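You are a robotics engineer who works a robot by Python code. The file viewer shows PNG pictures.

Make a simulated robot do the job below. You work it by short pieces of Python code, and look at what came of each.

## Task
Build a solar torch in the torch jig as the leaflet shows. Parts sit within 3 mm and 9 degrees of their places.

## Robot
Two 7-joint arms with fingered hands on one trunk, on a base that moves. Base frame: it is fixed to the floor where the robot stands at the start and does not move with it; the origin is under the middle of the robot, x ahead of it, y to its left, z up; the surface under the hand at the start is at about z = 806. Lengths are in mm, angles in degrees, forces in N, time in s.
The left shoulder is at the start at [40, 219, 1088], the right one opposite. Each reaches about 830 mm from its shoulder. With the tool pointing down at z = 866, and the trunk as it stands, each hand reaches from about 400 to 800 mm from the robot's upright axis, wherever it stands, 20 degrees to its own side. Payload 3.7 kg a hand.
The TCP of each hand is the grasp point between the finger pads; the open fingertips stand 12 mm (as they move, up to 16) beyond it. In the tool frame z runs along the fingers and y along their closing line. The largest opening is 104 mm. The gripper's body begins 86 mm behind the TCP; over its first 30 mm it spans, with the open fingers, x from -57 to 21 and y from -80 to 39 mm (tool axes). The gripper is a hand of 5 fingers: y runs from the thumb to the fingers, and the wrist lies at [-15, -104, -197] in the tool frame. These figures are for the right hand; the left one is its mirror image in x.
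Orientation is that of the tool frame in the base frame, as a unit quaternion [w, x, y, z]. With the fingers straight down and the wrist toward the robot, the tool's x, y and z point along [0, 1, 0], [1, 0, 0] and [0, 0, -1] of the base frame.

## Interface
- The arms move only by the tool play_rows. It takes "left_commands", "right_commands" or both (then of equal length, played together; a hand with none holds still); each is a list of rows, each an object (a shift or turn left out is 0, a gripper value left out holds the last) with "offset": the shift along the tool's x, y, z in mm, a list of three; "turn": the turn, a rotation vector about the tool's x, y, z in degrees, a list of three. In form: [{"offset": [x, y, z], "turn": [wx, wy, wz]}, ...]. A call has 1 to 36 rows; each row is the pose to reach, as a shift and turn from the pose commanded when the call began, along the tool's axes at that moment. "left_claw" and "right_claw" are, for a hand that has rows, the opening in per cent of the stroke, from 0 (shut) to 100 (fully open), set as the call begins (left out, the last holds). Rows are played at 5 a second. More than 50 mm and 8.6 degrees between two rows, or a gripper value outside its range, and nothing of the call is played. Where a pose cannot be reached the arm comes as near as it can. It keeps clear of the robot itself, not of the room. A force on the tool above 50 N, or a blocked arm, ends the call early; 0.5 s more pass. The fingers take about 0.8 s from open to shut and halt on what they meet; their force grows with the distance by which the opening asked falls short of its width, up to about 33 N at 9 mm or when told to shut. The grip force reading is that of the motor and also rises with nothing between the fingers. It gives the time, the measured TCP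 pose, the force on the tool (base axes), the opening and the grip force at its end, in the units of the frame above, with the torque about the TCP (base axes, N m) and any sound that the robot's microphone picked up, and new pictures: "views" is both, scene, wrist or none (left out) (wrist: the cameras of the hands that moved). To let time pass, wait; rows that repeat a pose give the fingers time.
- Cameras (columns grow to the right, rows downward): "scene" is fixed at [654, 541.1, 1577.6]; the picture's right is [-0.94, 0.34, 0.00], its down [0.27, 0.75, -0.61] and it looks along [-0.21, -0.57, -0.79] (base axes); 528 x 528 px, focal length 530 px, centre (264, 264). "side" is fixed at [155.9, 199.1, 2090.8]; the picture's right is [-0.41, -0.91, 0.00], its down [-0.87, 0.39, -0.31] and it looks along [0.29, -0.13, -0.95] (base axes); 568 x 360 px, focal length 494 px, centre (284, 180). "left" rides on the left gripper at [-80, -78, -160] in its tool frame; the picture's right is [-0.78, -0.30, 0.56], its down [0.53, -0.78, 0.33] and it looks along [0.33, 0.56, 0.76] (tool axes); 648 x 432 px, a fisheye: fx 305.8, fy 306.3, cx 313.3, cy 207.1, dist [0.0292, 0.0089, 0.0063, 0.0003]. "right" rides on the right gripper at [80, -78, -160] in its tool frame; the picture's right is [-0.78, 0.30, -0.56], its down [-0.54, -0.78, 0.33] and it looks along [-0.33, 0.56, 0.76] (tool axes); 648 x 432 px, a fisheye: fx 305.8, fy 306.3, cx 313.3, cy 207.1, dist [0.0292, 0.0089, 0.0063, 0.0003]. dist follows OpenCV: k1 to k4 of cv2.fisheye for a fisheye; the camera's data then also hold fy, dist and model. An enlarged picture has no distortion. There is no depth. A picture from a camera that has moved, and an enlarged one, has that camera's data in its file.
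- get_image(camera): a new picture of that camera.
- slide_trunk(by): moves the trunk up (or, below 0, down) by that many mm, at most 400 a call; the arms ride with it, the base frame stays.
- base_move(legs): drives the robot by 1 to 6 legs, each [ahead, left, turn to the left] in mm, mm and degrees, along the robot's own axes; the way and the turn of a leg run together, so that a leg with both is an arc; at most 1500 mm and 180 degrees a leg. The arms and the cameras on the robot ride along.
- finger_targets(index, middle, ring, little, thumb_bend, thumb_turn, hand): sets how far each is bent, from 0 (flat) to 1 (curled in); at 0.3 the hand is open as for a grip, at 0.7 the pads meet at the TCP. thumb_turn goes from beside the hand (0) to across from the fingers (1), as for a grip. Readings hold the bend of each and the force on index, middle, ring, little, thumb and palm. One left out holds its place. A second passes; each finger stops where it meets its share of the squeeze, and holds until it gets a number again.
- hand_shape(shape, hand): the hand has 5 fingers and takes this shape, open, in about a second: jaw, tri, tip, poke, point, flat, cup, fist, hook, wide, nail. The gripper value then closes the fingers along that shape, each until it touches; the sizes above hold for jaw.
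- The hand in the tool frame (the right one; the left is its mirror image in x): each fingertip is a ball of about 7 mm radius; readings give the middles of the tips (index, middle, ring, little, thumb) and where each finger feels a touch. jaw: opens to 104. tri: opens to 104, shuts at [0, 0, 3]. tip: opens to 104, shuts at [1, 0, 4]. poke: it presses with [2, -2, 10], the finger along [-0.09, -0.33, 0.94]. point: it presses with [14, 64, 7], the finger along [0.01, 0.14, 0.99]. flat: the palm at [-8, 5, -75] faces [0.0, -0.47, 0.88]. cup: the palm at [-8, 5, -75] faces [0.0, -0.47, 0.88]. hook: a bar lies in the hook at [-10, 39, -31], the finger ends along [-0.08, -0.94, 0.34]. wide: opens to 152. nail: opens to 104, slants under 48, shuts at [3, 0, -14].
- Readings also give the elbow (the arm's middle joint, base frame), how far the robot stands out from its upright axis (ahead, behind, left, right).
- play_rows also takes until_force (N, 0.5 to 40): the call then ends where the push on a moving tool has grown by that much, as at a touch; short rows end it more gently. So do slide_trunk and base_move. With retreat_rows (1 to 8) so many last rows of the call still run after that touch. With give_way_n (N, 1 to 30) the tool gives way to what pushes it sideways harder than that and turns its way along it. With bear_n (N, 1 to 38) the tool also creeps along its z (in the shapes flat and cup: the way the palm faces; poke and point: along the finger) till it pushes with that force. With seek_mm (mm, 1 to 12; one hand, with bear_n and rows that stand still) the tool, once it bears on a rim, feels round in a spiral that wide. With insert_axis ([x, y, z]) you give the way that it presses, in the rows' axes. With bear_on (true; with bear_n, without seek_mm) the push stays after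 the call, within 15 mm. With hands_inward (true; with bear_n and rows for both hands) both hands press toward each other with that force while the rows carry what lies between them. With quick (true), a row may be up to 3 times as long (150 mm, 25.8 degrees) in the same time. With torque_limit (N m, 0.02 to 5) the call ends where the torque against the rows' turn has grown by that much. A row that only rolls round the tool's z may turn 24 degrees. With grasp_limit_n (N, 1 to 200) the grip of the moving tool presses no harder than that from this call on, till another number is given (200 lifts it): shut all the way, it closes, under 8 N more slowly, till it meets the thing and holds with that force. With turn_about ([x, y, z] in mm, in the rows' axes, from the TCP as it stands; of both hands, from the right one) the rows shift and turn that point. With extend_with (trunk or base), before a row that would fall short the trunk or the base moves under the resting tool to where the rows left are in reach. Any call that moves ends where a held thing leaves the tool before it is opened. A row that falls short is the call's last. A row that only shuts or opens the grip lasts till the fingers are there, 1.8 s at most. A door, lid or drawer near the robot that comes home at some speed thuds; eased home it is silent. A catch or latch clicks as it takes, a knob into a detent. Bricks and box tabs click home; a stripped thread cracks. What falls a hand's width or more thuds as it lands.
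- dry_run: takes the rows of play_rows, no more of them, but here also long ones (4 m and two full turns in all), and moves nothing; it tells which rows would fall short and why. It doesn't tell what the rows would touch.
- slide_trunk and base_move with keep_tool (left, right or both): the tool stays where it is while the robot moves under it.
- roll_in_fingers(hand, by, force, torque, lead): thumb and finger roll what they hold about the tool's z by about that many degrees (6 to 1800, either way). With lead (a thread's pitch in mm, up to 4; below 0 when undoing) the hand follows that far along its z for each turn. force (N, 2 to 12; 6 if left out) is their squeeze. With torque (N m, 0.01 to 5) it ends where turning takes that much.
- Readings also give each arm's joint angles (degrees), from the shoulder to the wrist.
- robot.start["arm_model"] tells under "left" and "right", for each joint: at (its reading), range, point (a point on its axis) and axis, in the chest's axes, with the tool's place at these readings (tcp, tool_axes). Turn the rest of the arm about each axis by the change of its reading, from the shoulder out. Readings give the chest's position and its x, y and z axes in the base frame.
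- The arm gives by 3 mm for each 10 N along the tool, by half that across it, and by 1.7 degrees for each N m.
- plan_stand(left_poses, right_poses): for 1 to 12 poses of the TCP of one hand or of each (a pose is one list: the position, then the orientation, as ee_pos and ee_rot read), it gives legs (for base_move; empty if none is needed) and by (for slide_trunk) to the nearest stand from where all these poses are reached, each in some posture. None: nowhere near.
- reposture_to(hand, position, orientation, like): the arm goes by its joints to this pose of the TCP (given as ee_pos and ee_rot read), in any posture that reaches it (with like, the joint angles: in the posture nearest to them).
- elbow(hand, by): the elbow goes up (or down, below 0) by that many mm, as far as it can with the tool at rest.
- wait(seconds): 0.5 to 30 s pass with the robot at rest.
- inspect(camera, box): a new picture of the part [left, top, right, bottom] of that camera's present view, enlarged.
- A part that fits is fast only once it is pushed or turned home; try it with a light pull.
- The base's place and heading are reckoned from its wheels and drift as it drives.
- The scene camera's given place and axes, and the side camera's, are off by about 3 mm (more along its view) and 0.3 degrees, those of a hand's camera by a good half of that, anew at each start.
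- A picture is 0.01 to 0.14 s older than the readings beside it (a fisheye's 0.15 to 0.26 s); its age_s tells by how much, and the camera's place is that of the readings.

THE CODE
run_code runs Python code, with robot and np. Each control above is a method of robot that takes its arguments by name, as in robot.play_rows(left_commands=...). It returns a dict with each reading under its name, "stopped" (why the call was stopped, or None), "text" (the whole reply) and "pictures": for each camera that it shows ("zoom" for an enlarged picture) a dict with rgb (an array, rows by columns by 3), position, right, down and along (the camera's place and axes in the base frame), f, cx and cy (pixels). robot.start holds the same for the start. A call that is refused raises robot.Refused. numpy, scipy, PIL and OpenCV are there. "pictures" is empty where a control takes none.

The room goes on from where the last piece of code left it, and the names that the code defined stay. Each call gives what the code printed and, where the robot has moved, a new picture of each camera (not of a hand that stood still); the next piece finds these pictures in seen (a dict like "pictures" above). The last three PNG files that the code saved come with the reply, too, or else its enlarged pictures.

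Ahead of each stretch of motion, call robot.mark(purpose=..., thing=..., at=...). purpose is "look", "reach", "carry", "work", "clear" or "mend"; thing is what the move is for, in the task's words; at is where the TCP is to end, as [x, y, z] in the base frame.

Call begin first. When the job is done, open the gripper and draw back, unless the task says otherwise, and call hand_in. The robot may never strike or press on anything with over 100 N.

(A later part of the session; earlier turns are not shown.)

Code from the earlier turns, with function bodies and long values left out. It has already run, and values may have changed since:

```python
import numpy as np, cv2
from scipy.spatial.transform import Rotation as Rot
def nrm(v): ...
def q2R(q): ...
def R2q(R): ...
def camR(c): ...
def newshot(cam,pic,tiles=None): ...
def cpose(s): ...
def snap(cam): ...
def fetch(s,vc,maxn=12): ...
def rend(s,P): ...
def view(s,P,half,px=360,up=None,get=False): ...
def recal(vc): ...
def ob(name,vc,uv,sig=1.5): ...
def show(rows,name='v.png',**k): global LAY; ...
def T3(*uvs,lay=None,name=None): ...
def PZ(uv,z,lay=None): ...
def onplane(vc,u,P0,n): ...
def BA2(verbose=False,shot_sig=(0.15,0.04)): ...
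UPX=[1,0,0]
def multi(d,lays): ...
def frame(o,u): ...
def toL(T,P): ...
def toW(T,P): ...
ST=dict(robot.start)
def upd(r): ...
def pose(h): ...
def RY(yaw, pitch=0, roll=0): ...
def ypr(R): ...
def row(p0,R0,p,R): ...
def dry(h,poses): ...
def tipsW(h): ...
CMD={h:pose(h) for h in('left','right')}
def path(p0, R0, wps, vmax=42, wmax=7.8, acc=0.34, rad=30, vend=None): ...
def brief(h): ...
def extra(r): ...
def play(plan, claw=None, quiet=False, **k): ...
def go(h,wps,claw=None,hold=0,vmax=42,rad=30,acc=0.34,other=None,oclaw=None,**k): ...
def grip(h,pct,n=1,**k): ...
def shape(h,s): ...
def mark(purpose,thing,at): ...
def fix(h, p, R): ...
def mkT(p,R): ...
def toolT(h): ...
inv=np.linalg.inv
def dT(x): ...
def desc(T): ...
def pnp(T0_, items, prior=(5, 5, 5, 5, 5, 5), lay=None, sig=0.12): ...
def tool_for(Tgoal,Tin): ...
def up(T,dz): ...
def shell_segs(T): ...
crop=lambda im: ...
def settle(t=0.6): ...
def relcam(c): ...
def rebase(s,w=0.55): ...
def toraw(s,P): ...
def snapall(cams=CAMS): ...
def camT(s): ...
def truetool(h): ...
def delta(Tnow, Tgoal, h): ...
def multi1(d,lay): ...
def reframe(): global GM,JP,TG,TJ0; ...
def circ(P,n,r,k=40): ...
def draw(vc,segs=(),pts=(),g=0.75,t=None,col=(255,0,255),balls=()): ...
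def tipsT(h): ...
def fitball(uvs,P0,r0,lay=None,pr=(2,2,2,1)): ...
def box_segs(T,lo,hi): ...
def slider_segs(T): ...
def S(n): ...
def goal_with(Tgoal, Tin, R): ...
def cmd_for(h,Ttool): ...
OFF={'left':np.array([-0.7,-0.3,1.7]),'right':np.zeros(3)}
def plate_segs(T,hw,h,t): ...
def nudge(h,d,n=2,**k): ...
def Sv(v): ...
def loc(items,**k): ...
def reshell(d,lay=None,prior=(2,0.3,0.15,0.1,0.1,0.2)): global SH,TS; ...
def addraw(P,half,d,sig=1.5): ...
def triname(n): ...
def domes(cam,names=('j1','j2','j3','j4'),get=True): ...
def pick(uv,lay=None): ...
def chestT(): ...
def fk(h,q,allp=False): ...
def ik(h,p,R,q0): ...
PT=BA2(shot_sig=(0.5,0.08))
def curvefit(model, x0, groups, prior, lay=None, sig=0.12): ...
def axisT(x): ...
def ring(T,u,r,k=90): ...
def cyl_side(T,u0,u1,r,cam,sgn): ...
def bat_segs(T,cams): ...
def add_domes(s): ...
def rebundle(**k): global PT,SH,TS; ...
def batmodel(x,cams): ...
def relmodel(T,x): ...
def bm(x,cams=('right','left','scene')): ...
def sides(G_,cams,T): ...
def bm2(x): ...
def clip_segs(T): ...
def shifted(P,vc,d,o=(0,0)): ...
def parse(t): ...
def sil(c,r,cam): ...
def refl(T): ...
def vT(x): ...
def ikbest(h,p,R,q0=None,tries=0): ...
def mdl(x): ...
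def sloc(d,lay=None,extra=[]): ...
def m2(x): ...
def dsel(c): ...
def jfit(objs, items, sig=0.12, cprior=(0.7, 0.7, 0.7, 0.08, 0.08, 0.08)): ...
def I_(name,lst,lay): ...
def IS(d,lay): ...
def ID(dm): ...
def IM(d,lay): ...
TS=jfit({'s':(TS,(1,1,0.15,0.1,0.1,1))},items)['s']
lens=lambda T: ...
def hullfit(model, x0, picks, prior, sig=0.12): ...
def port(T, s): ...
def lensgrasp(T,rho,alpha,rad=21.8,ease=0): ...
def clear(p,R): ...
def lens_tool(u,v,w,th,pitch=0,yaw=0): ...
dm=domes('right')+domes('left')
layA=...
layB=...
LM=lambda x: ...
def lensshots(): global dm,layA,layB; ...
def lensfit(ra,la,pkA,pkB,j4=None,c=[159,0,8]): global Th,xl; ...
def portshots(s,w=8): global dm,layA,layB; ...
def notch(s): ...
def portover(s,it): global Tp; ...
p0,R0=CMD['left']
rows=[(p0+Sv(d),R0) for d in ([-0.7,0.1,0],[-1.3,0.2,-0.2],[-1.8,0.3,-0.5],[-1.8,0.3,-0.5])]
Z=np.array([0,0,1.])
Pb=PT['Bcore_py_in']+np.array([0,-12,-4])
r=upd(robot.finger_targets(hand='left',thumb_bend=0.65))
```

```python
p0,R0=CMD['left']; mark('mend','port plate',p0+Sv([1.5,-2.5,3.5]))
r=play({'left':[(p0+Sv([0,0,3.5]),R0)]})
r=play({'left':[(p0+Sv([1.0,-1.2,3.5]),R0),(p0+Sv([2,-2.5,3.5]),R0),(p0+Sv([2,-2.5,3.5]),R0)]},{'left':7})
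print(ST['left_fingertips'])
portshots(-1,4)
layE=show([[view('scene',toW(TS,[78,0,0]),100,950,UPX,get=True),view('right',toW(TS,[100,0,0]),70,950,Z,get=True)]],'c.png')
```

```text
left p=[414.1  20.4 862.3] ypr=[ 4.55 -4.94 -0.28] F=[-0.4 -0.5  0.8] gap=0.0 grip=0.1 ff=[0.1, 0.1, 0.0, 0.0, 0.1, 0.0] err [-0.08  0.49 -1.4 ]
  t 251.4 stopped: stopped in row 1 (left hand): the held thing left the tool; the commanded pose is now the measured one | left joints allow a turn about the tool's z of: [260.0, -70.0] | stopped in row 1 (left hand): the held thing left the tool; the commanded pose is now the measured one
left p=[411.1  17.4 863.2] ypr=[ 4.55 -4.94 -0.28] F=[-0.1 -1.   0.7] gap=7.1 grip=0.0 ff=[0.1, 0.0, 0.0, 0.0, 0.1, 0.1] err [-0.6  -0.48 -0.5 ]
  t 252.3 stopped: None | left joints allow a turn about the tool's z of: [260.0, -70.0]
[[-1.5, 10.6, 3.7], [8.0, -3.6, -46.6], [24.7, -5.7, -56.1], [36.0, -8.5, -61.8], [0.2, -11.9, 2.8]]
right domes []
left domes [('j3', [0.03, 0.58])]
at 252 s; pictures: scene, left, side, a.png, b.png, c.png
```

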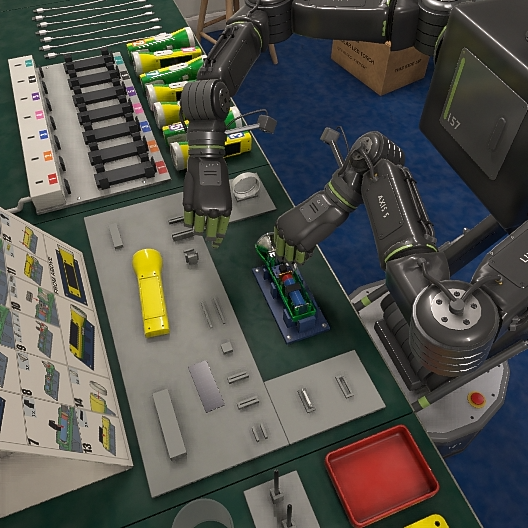

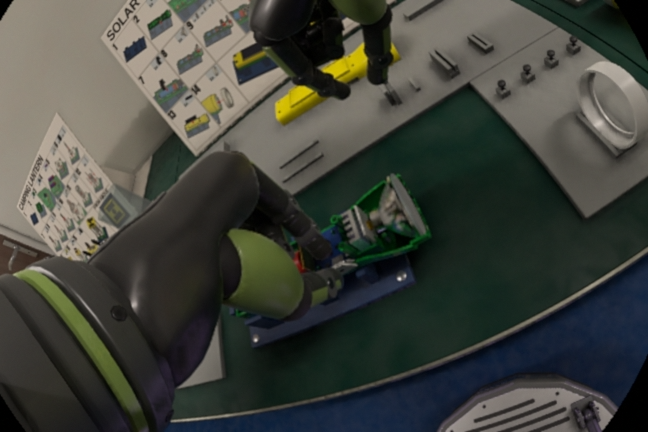

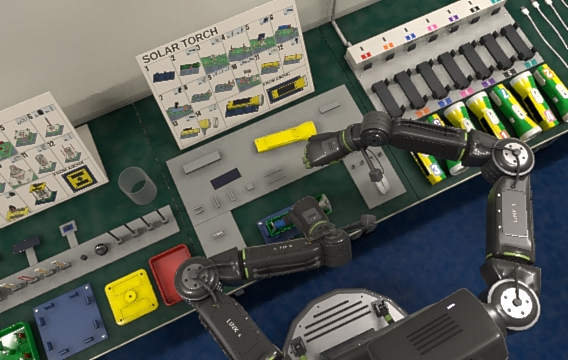

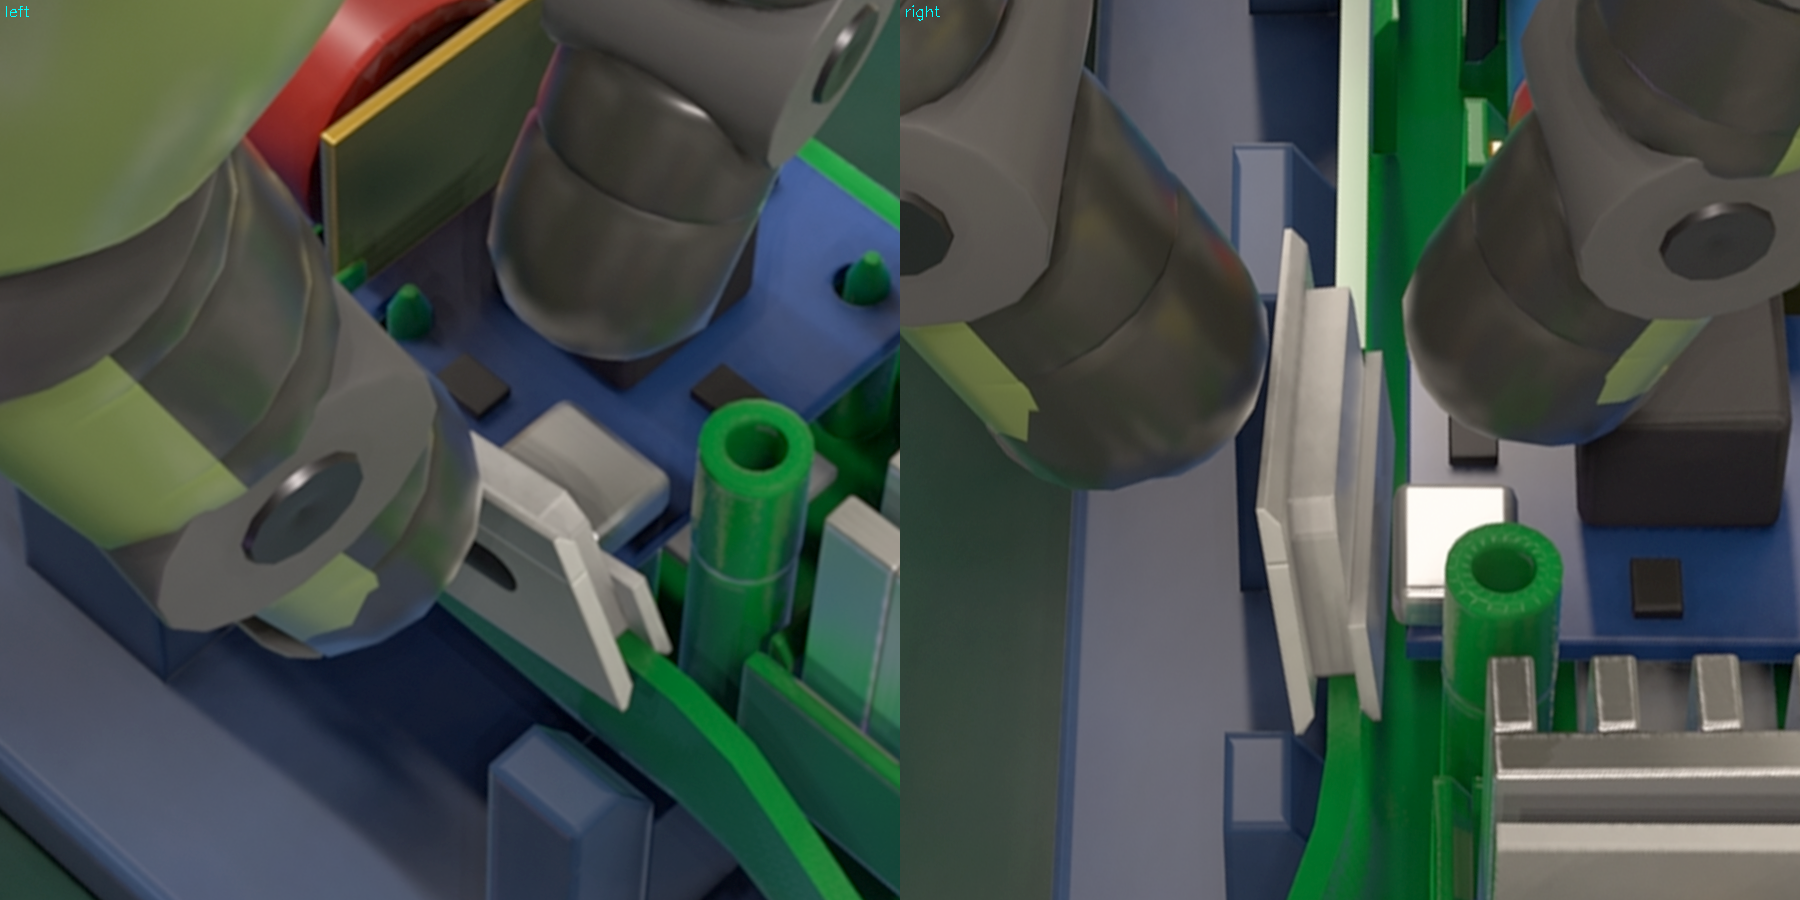

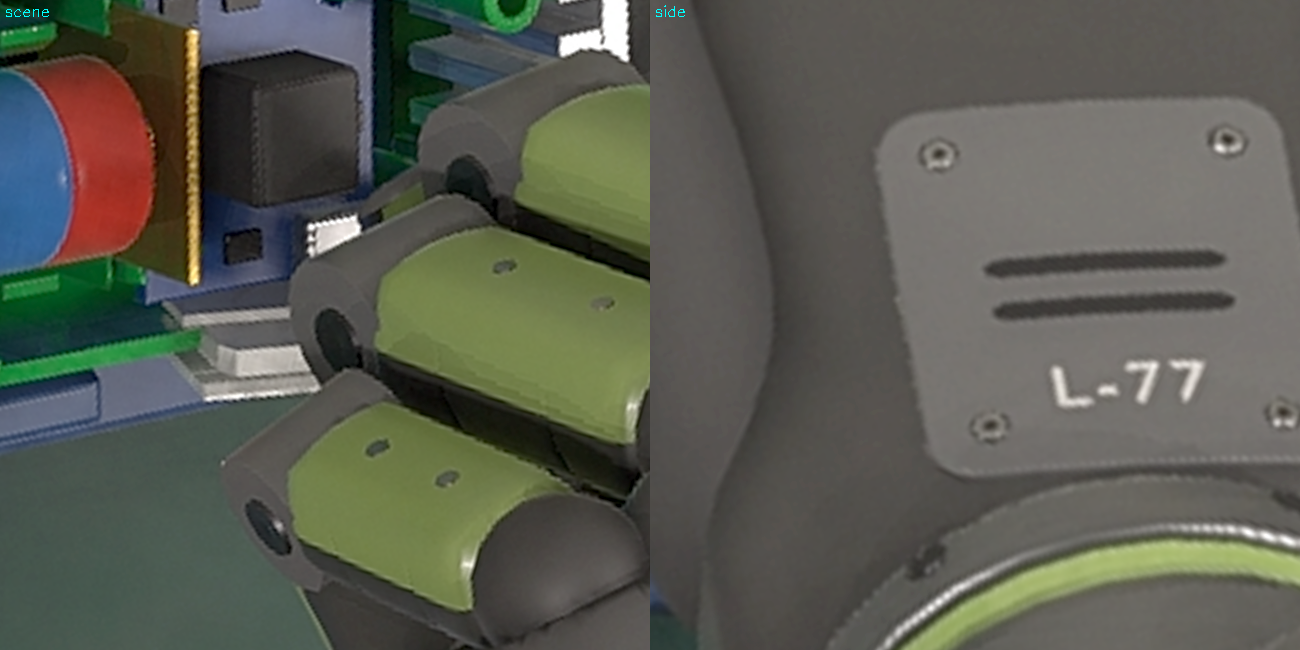

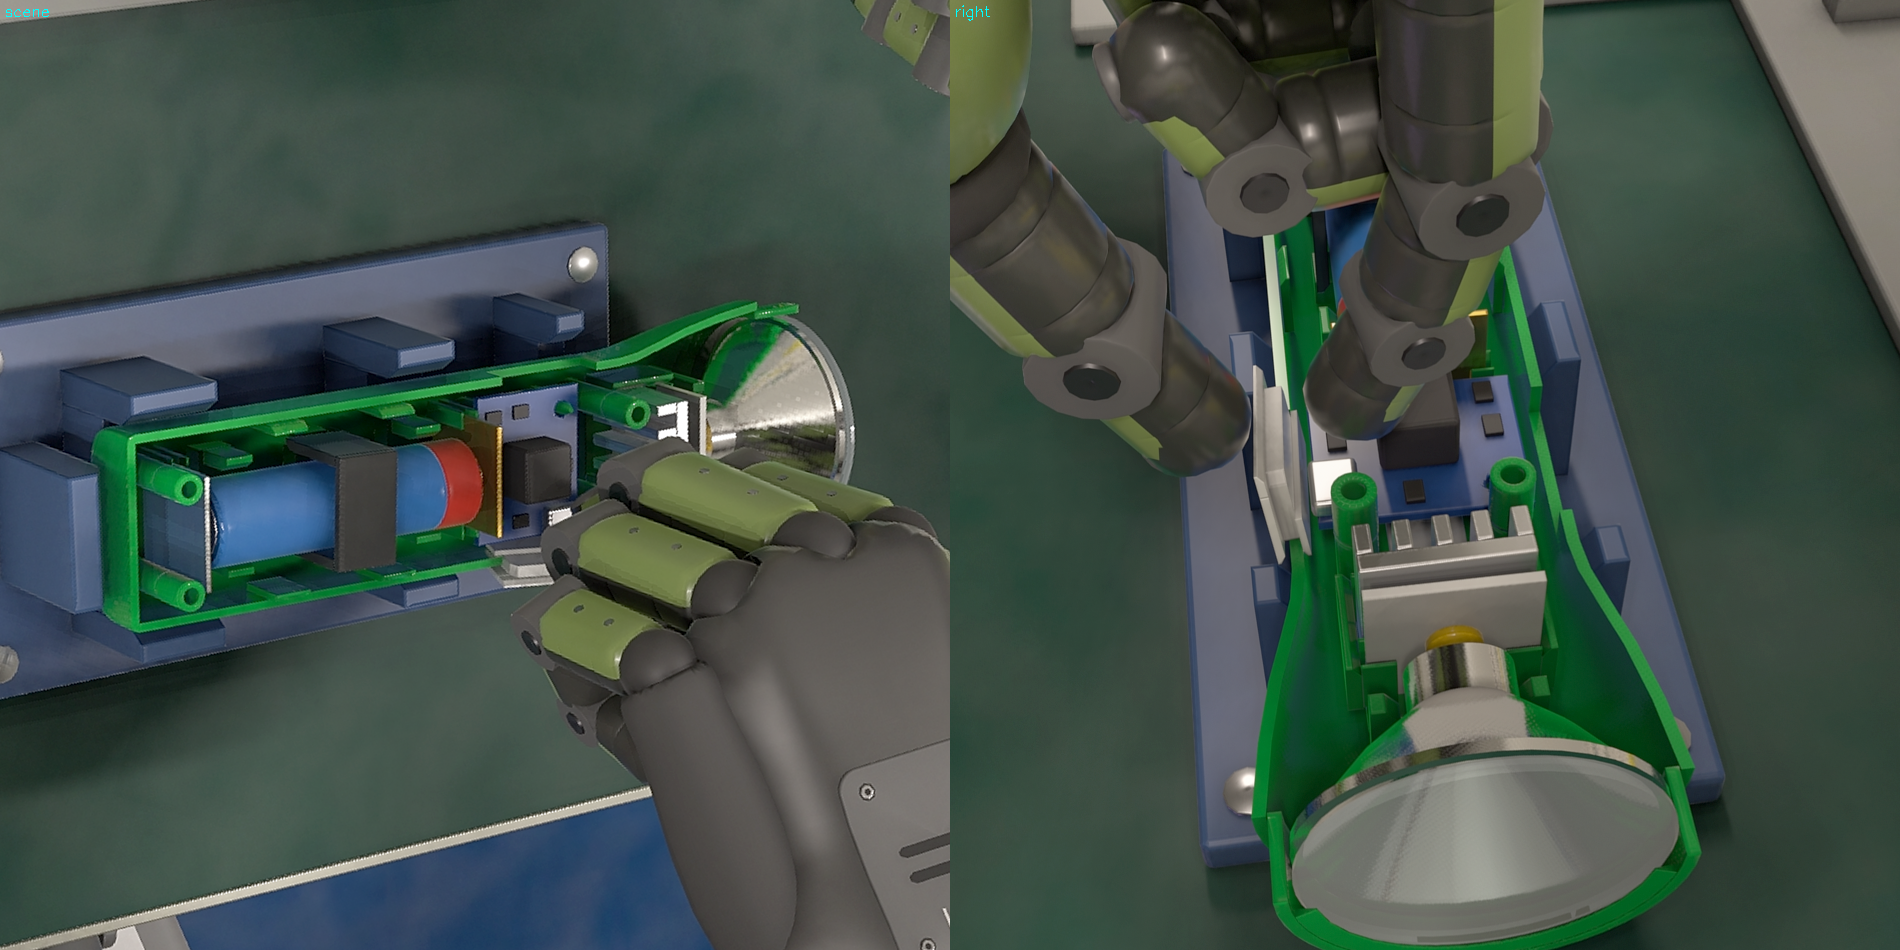

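```python
it=ID(dm)+IM({'rf':(187,488),'rn':(190,596),'ff':[(636,411),(1515,473)],'fn':(1354,489),'hf':(757,303),'tf':(798,306)},layE)+IM({'fn':[(756,444),(1504,567)]},layA)
it+=I_('p',[([-14.5,-2.3,2.2],(1286,230)),([14.5,-2.4,2.2],(1258,511)),([14.5,-2.3,-13.3],(1296,733)),([14,2.2,-13.3],(1379,720)),([14,1.8,-6.95],(1358,626)),([-14,1.8,-6.95],(1374,351)),([14.5,-2.4,2.2],(556,541)),([14.5,-2.3,-13.3],(622,711)),([14,2.3,-6.95],(644,576)),([14,2.2,-13.3],(671,652))],layA)
it+=I_('p',[([-14.5,-2.4,2.2],(205,400)),([-14,1.8,-6.95],(180,322))],layB)
T=jfit({'s':(TS,(2,1,0.25,0.6,0.15,0.8)),'p':(TS@mkT([95.5,-21,8],Rot.from_rotvec([7,-14,0],degrees=True).as_matrix()),(3,3,3,10,10,5))},it,cprior=(0.8,0.8,0.8,.08,.08,.08))
TS_old=TS.copy(); TS=T['s']; Tp=T['p']; print('shell',desc(TS),'\nplate',desc(inv(TS)@Tp)); print('tips',toL(TS,tipsT('left')[[0,4]]))
print(toL(TS,toW(Tp,np.array([[12,0,-12.2],[-12,0,-12.2],[12,0,0],[-12,0,0],[4,1.27,0],[4,-2.5,2.2]]))))
bl=[(tipsT('left')[0],6.9),(tipsT('left')[4],8.1)]
show([[recal(l[2]) for l in layA]],'b.png',segs=port(Tp,-1)+notch(-1),balls=bl); None
```

```text
shot left [-0.41  0.12  1.11  0.04  0.01 -0.01]
 shot right [-0.06  0.02  0.05 -0.   -0.01  0.02]
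  s d [ 1.11  0.48 -0.11 -0.19 -0.14 -0.36] sd [0.13 0.14 0.19 0.33 0.08 0.06]
  p d [-0.1  -0.32  0.56  0.24 -0.63 -0.68] sd [0.1  0.1  0.19 0.36 0.31 0.21]
 res [0.04 0.1  0.16 0.67 0.15 0.03 0.2  0.17 0.07 0.11 0.21 0.17 0.13 0.05 0.29 0.12 0.12 0.16 0.38 0.03 0.09 0.09]
shell p=[432.24 116.15 842.56] rot=[ -0.17  -0.05 -89.67] 
plate p=[ 94.32 -21.29   8.29] rot=[  7.55 -14.42  -0.36]
tips [[ 98.33  -9.22  17.07]
 [ 98.27 -31.78  15.97]]
[[108.97 -19.99  -0.45]
 [ 85.73 -19.44  -6.4 ]
 [105.94 -21.56  11.26]
 [ 82.7  -21.02   5.31]
 [ 98.18 -20.12   9.45]
 [ 97.67 -24.15  11.07]]
at 252 s; pictures: b.png
```

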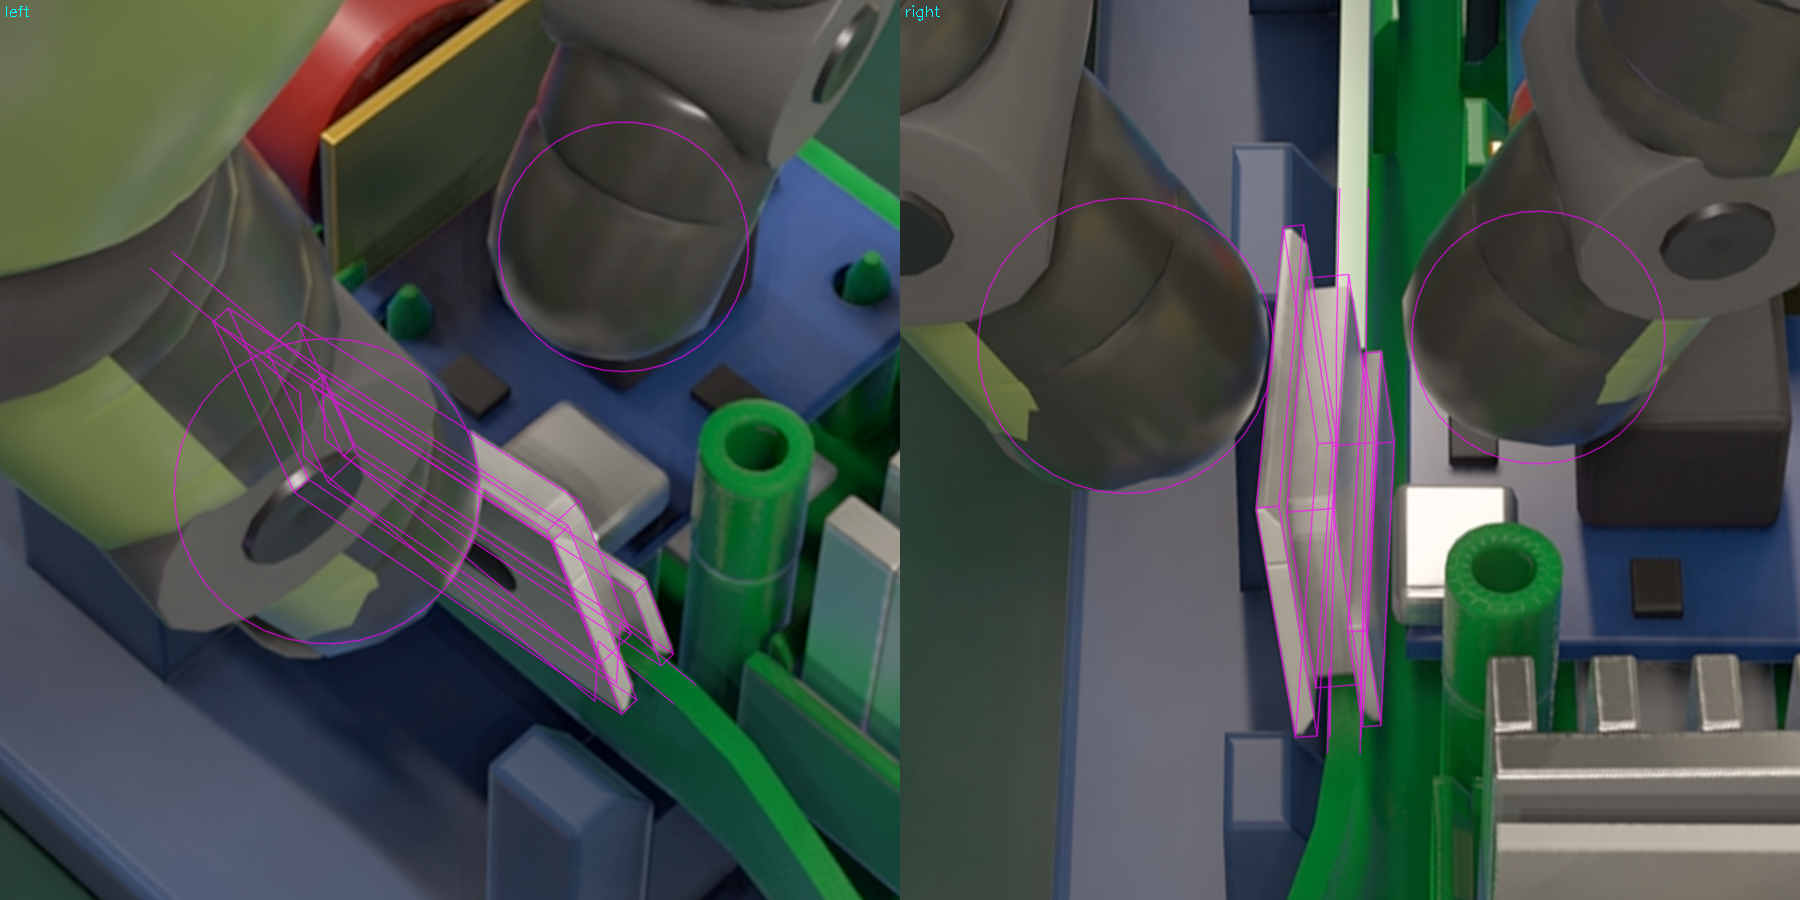

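```python
def rotabout(h,axis,deg,C,shift=(0,0,0),base=None):
    # commanded pose after turning about the world axis through true point C, then shifting
    pc,Rc=base or CMD[h]; Q=Rot.from_rotvec(np.radians(deg)*nrm(axis)).as_matrix(); pt=pc+OFF[h]
    return C+Q@(pt-C)+np.asarray(shift,float)-OFF[h], Q@Rc
vax=TS[:3,1]; Ci=toW(TS,[98.3,-9.6,17.3])
p1,R1=rotabout('left',vax,-10,Ci,Sv([0.3,-2.6,-3.0])); p2,R2=rotabout('left',vax,-10,Ci,Sv([0.3,-2.7,-7.2]))
print(ypr(R2),dry('left',[(p2,R2)])[:40])
mark('mend','port plate',p2)
r=go('left',[(p1,R1,3),(p2,R2,2)],hold=2,rad=1,until_force=3)
portshots(-1,4)
_=jfit({},ID(dm),cprior=(0.8,0.8,0.8,.08,.08,.08)); print('tips',toL(TS,tipsT('left')[[0,4]]))
```

```text
[  5.34  -4.04 -10.19] every row is in reach
left fingertips at
left p=[408.3  17.4 855.5] ypr=[  5.22  -3.77 -10.09] F=[-0.5 -0.1  0. ] gap=7.4 grip=0.0 ff=[0.0, 0.0, 0.0, 0.1, 0.0, 0.0] err [-0.69 -0.57 -0.84]
  t 254.1 stopped: None | left_mean force: [-0.6, -0.06, -0.13] | right_mean force: [-0.04, -0.01, 0.16] | left joints allow a turn about the tool's z of: [70.0, -70.0]
right domes []
left domes [('j3', [-0.55, 0.44])]
 shot left [ 0.38 -0.32  0.25  0.02  0.02 -0.  ]
 res [0.01]
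tips [[ 99.83 -12.46  10.22]
 [ 99.92 -35.02   9.29]]
at 254 s; pictures: scene, left, side, a.png, b.png
```

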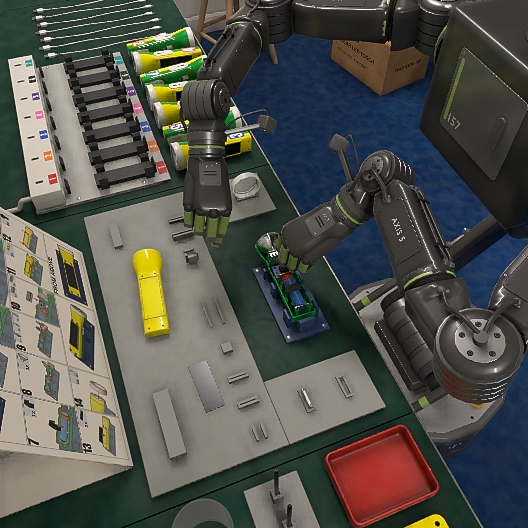

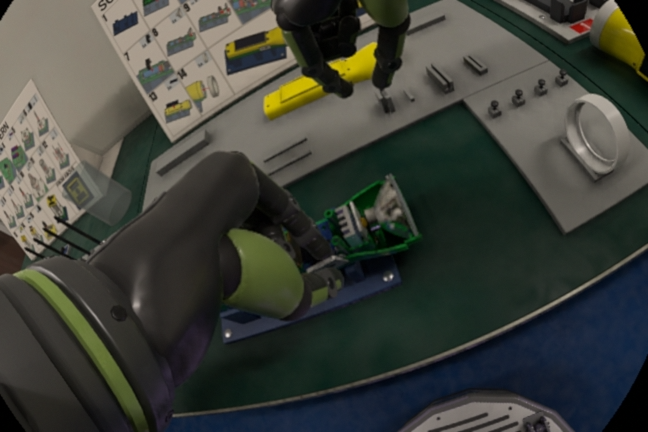

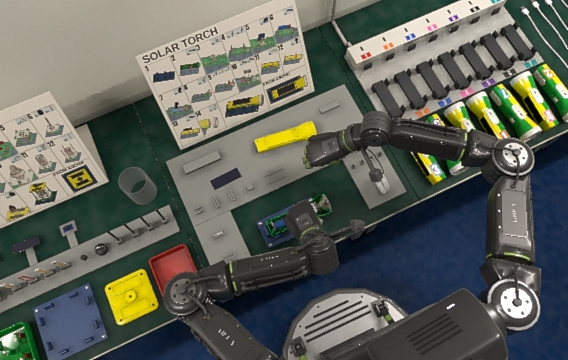

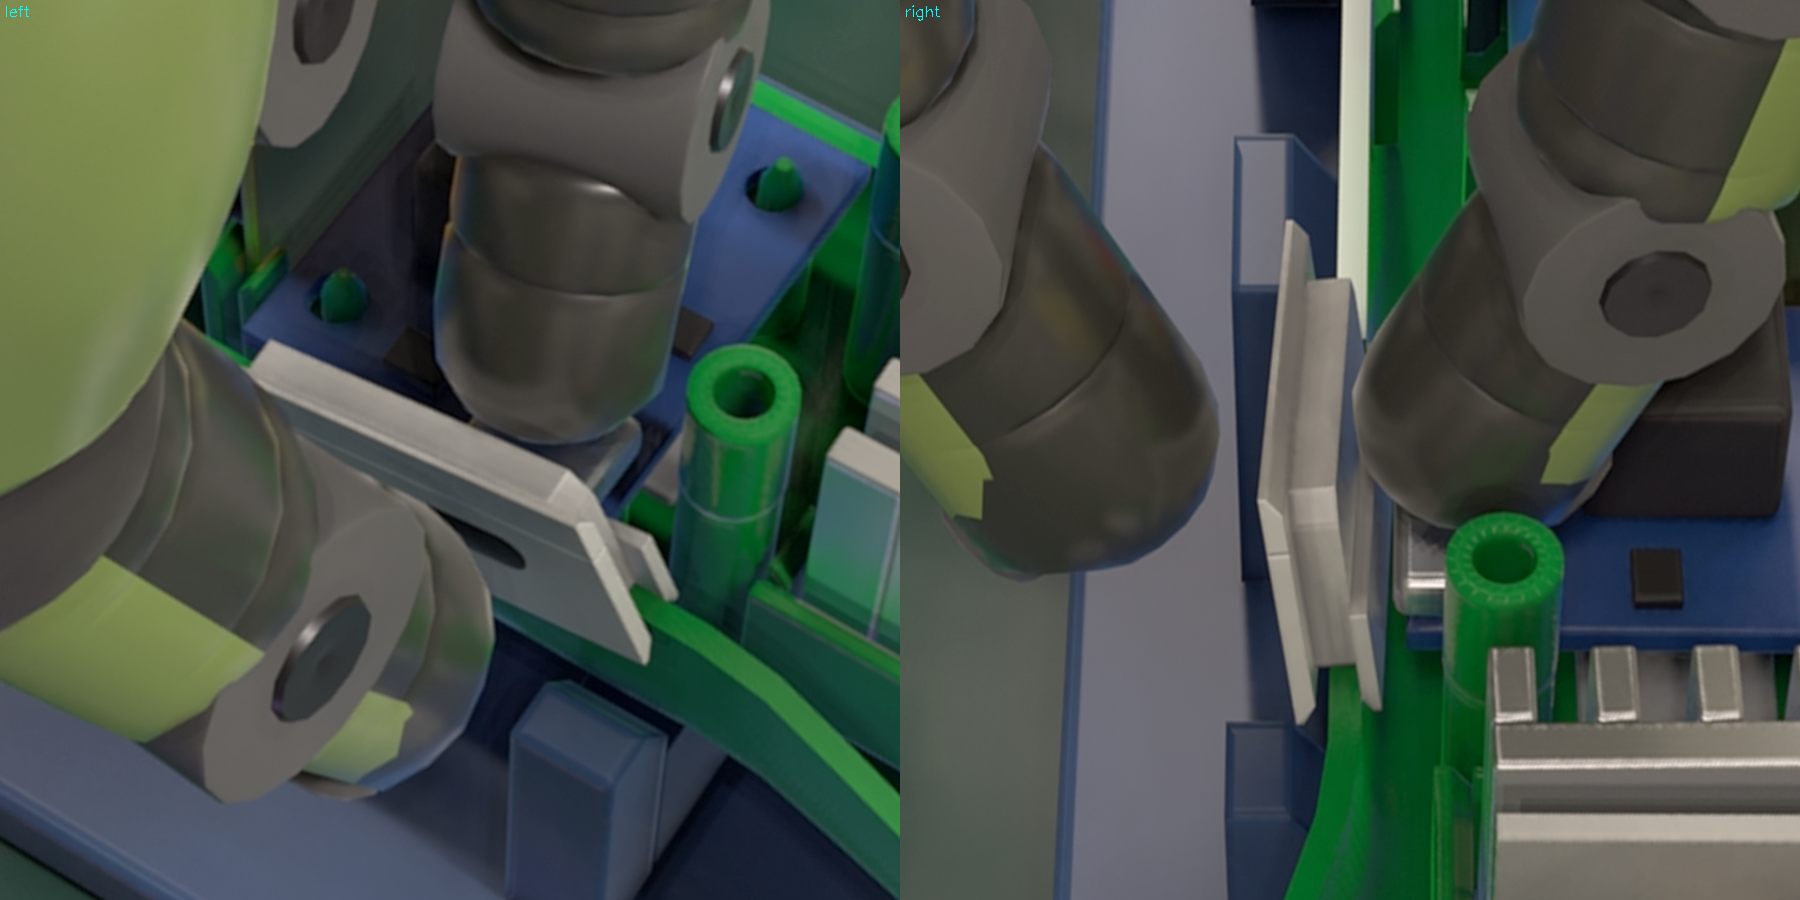

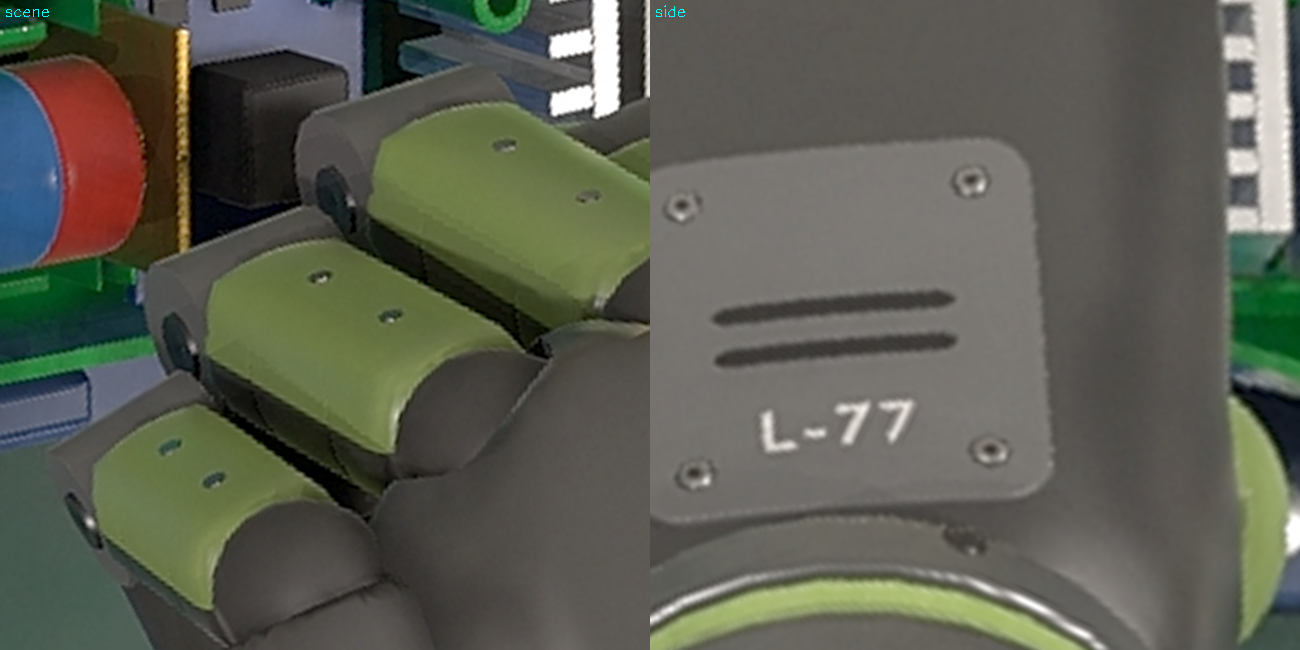

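```python
print(toL(TS,T3((555,325),(1475,415),lay=layA)[0]))
p0,R0=CMD['left']
r=play({'left':[(p0+Sv([0,0.8,-0.2]),R0)]*2},{'left':0},grasp_limit_n=4.5)
portshots(-1,4)
```

```text
[ 99.2  -12.58  10.83]
left p=[408.6  17.3 856. ] ypr=[  5.22  -3.68 -10.16] F=[ 0.4 -1.2  0.6] gap=0.0 grip=3.9 ff=[6.0, 0.1, 0.0, 0.1, 5.3, 0.1] err [-1.19 -0.67 -0.14]
  t 255.4 stopped: None | left_touch: [[-0.6, 3.1, 4.6], -, -, -, [-0.5, -1.2, 3.3]] | left joints allow a turn about the tool's z of: [70.0, -70.0]
right domes []
left domes [('j3', [-0.44, 0.29])]
at 255 s; pictures: scene, left, side, a.png, b.png
```

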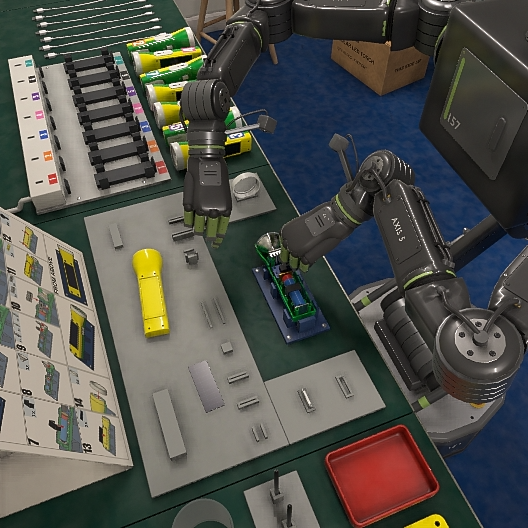

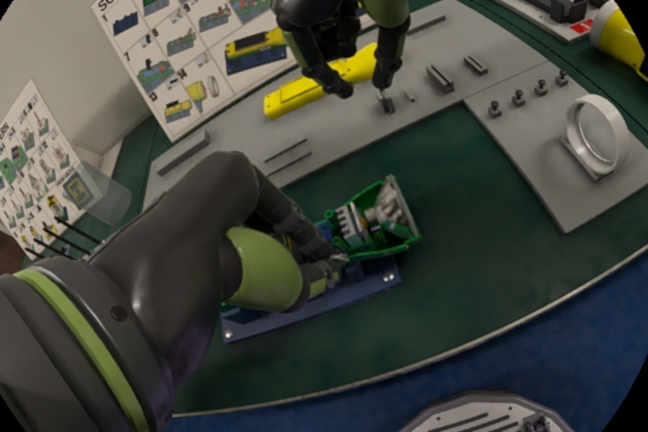

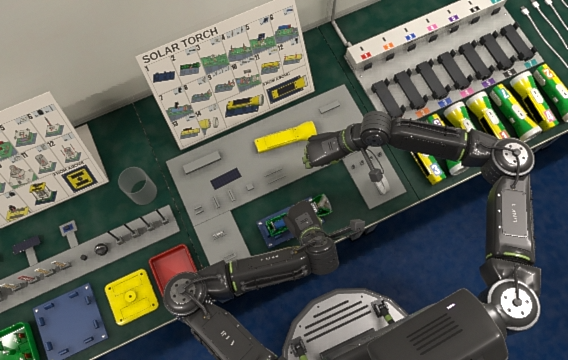

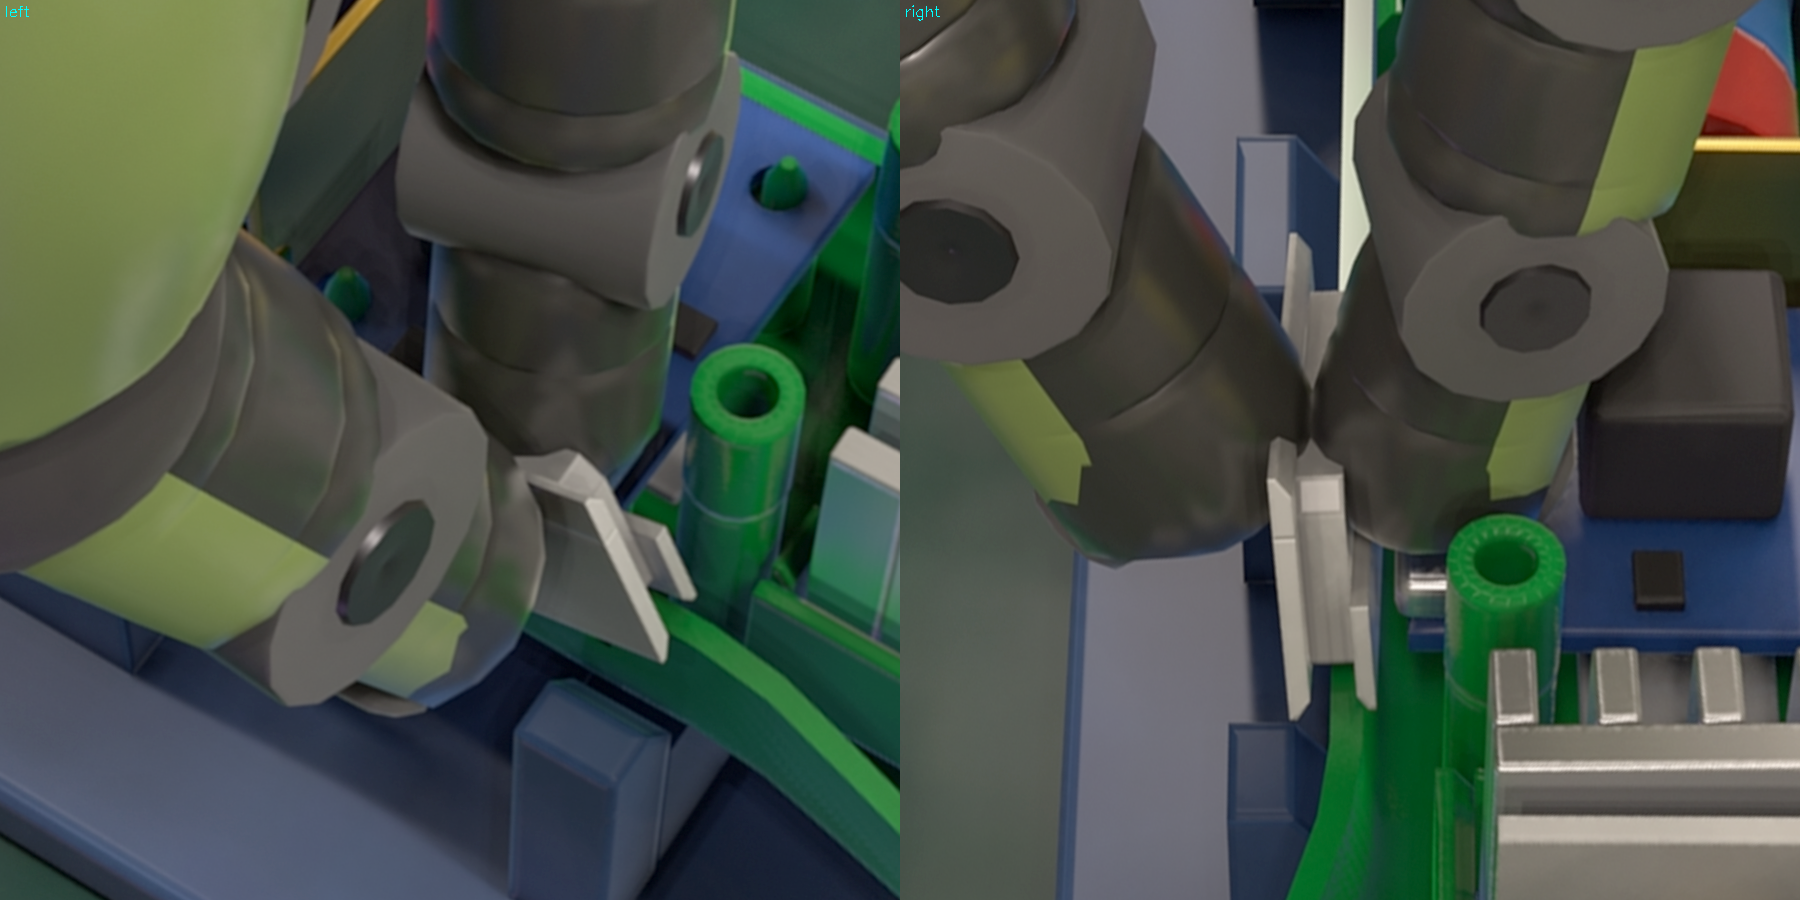

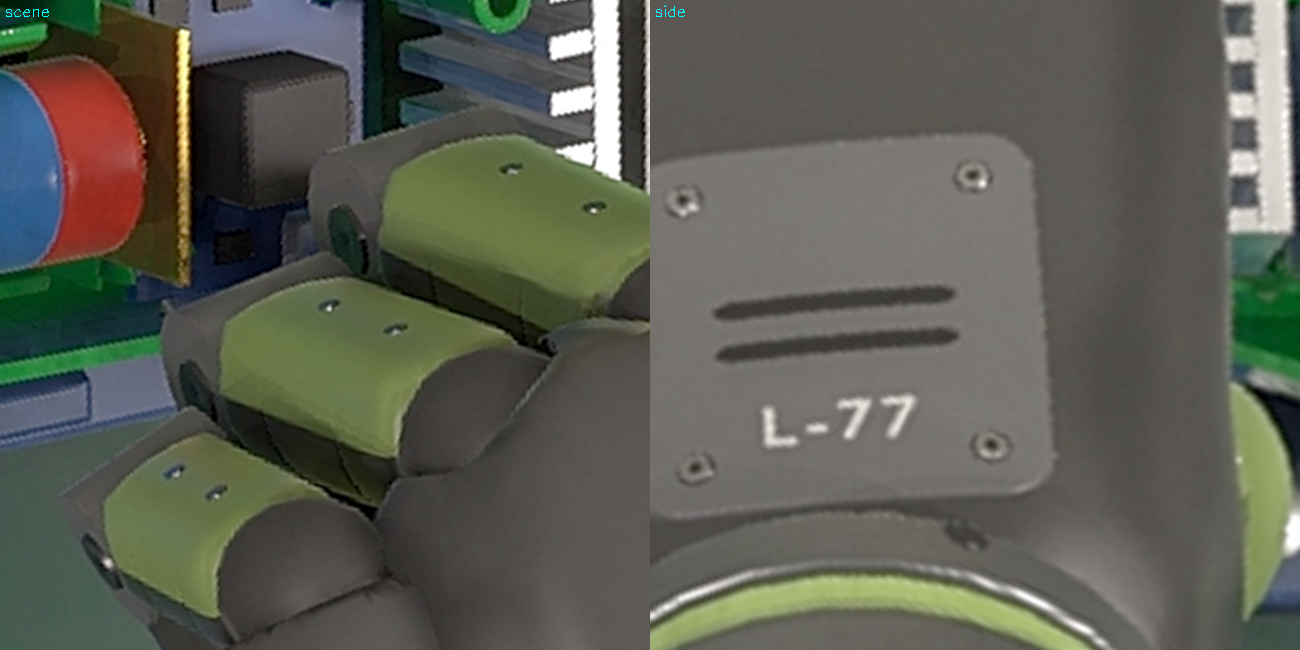

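```python
def platefit(s,A,B=(),extra=(),T0=None):
    global Tp
    it=ID(dm)+list(extra)+I_('p',A,layA)+I_('p',B,layB)
    T=jfit({'p':(Tp if T0 is None else T0,(3,3,3,10,10,5))},it,cprior=(0.8,0.8,0.8,.08,.08,.08)); Tp=T['p']
    print('plate',desc(inv(TS)@Tp)); print('tips',toL(TS,tipsT('left')[[0,4]]),'in plate',toL(Tp,tipsT('left')[[0,4]]))
    print('core bottom front, rear',toL(TS,toW(Tp,np.array([[12,0,-12.2],[-12,0,-12.2]]))))
    show([[recal(l[2]) for l in layA]],'b.png',segs=port(Tp,s)+notch(s))
platefit(-1,[([-14.5,-2.3,2.2],(1291,234)),([14.5,-2.4,2.2],(1268,479)),([14.5,-2.3,-13.3],(1292,720)),([14,2.2,-13.3],(1375,709)),([14,1.8,-6.95],(1358,606)),([14.5,-2.4,2.2],(586,500)),([14.5,-2.3,-13.3],(664,662)),([14,2.3,-6.95],(668,527)),([14,2.2,-13.3],(695,598))],extra=IS({'fn':(747,391)},layA)+IS({'fn':(1506,560)},layA))
```

```text
shot left [-0.06 -0.03  0.85  0.01  0.02 -0.06]
 shot right [ 0.16 -0.12 -0.07  0.01 -0.01  0.01]
  p d [ 0.47  0.26  0.43 -3.33 -4.76  1.31] sd [0.21 0.12 0.24 0.42 0.34 0.31]
 res [0.06 0.03 0.04 0.05 0.11 0.12 0.11 0.41 0.11 0.15 0.18 0.18]
plate p=[ 94.67 -21.1    8.85] rot=[  4.06 -19.23   0.21]
tips [[ 99.95 -15.22   8.43]
 [ 98.89 -29.98   9.68]] in plate [[ 4.8   5.76 -2.54]
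 [ 4.34 -8.86  0.01]]
core bottom front, rear [[110.01 -20.35   1.31]
 [ 87.35 -20.15  -6.59]]
at 255 s; pictures: b.png
```

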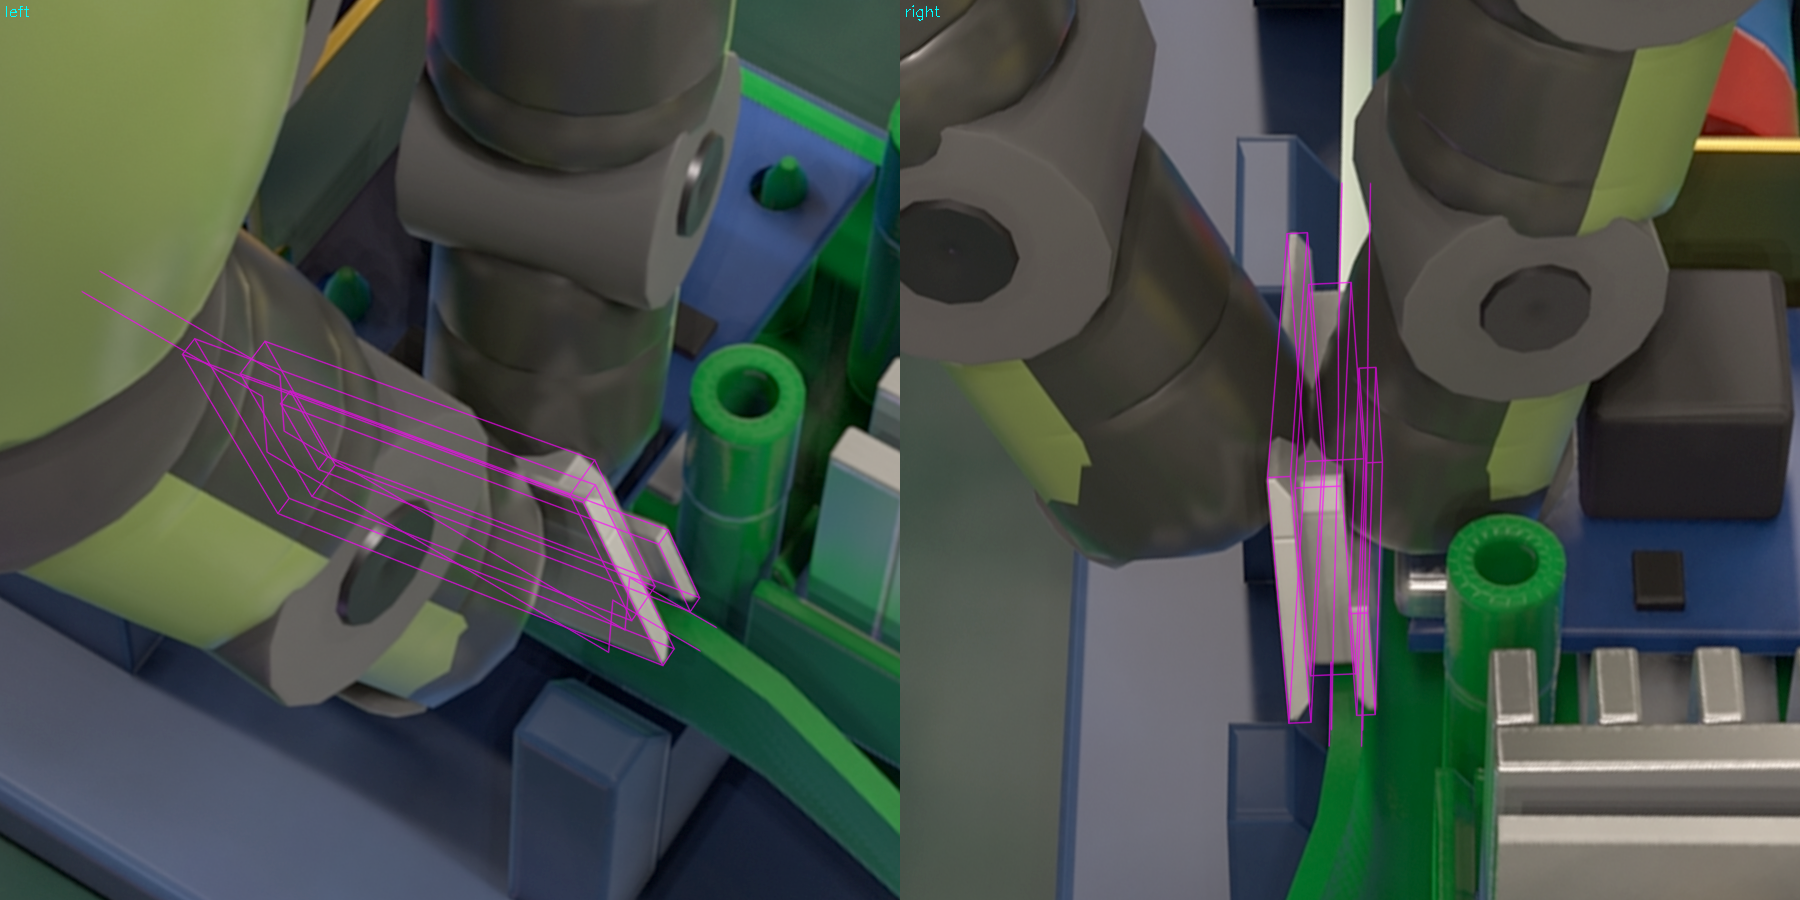

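```python
Tin_a=inv(truetool('left'))@Tp
Tg=TS@mkT([95.55,-19.7,12.2],np.eye(3)); p,R=delta(Tp,Tg,'left'); print(ypr(R),toL(TS,p)-toL(TS,CMD['left'][0]),dry('left',[(p,R)])[:40])
mark('mend','port plate',p)
p0,R0=CMD['left']; rv=Rot.from_matrix(R@R0.T).as_rotvec()
rows=[(p0+(p-p0)*t+np.array([0,0,0.6*np.sin(np.pi*t)]),Rot.from_rotvec(rv*t).as_matrix()@R0) for t in (0.12,0.35,0.6,0.82,0.95,1,1,1)]
r=play({'left':rows},until_force=4)
portshots(-1,4)
```

```text
[ 4.15 -1.46  9.32] [2.07 1.64 2.11] every row is in reach
left fingertips at
left p=[411.1  15.5 857.9] ypr=[ 4.02 -1.62  9.19] F=[0.  0.6 1.4] gap=0.0 grip=4.6 ff=[6.6, 0.0, 0.0, 0.0, 5.6, 0.0] err [-0.35 -0.42 -0.36]
  t 257.2 stopped: None | left_mean force: [0.48, -0.61, 0.77] | left_touch: [[-1.9, 3.5, 5.2], -, -, -, [-1.6, -0.5, 2.8]] | right_mean force: [-0.55, -0.08, 0.1] | left joints allow a turn about the tool's z of: [200.0, -80.0]
right domes []
left domes [('j3', [-0.07, 0.23])]
at 257 s; pictures: scene, left, side, a.png, b.png
```

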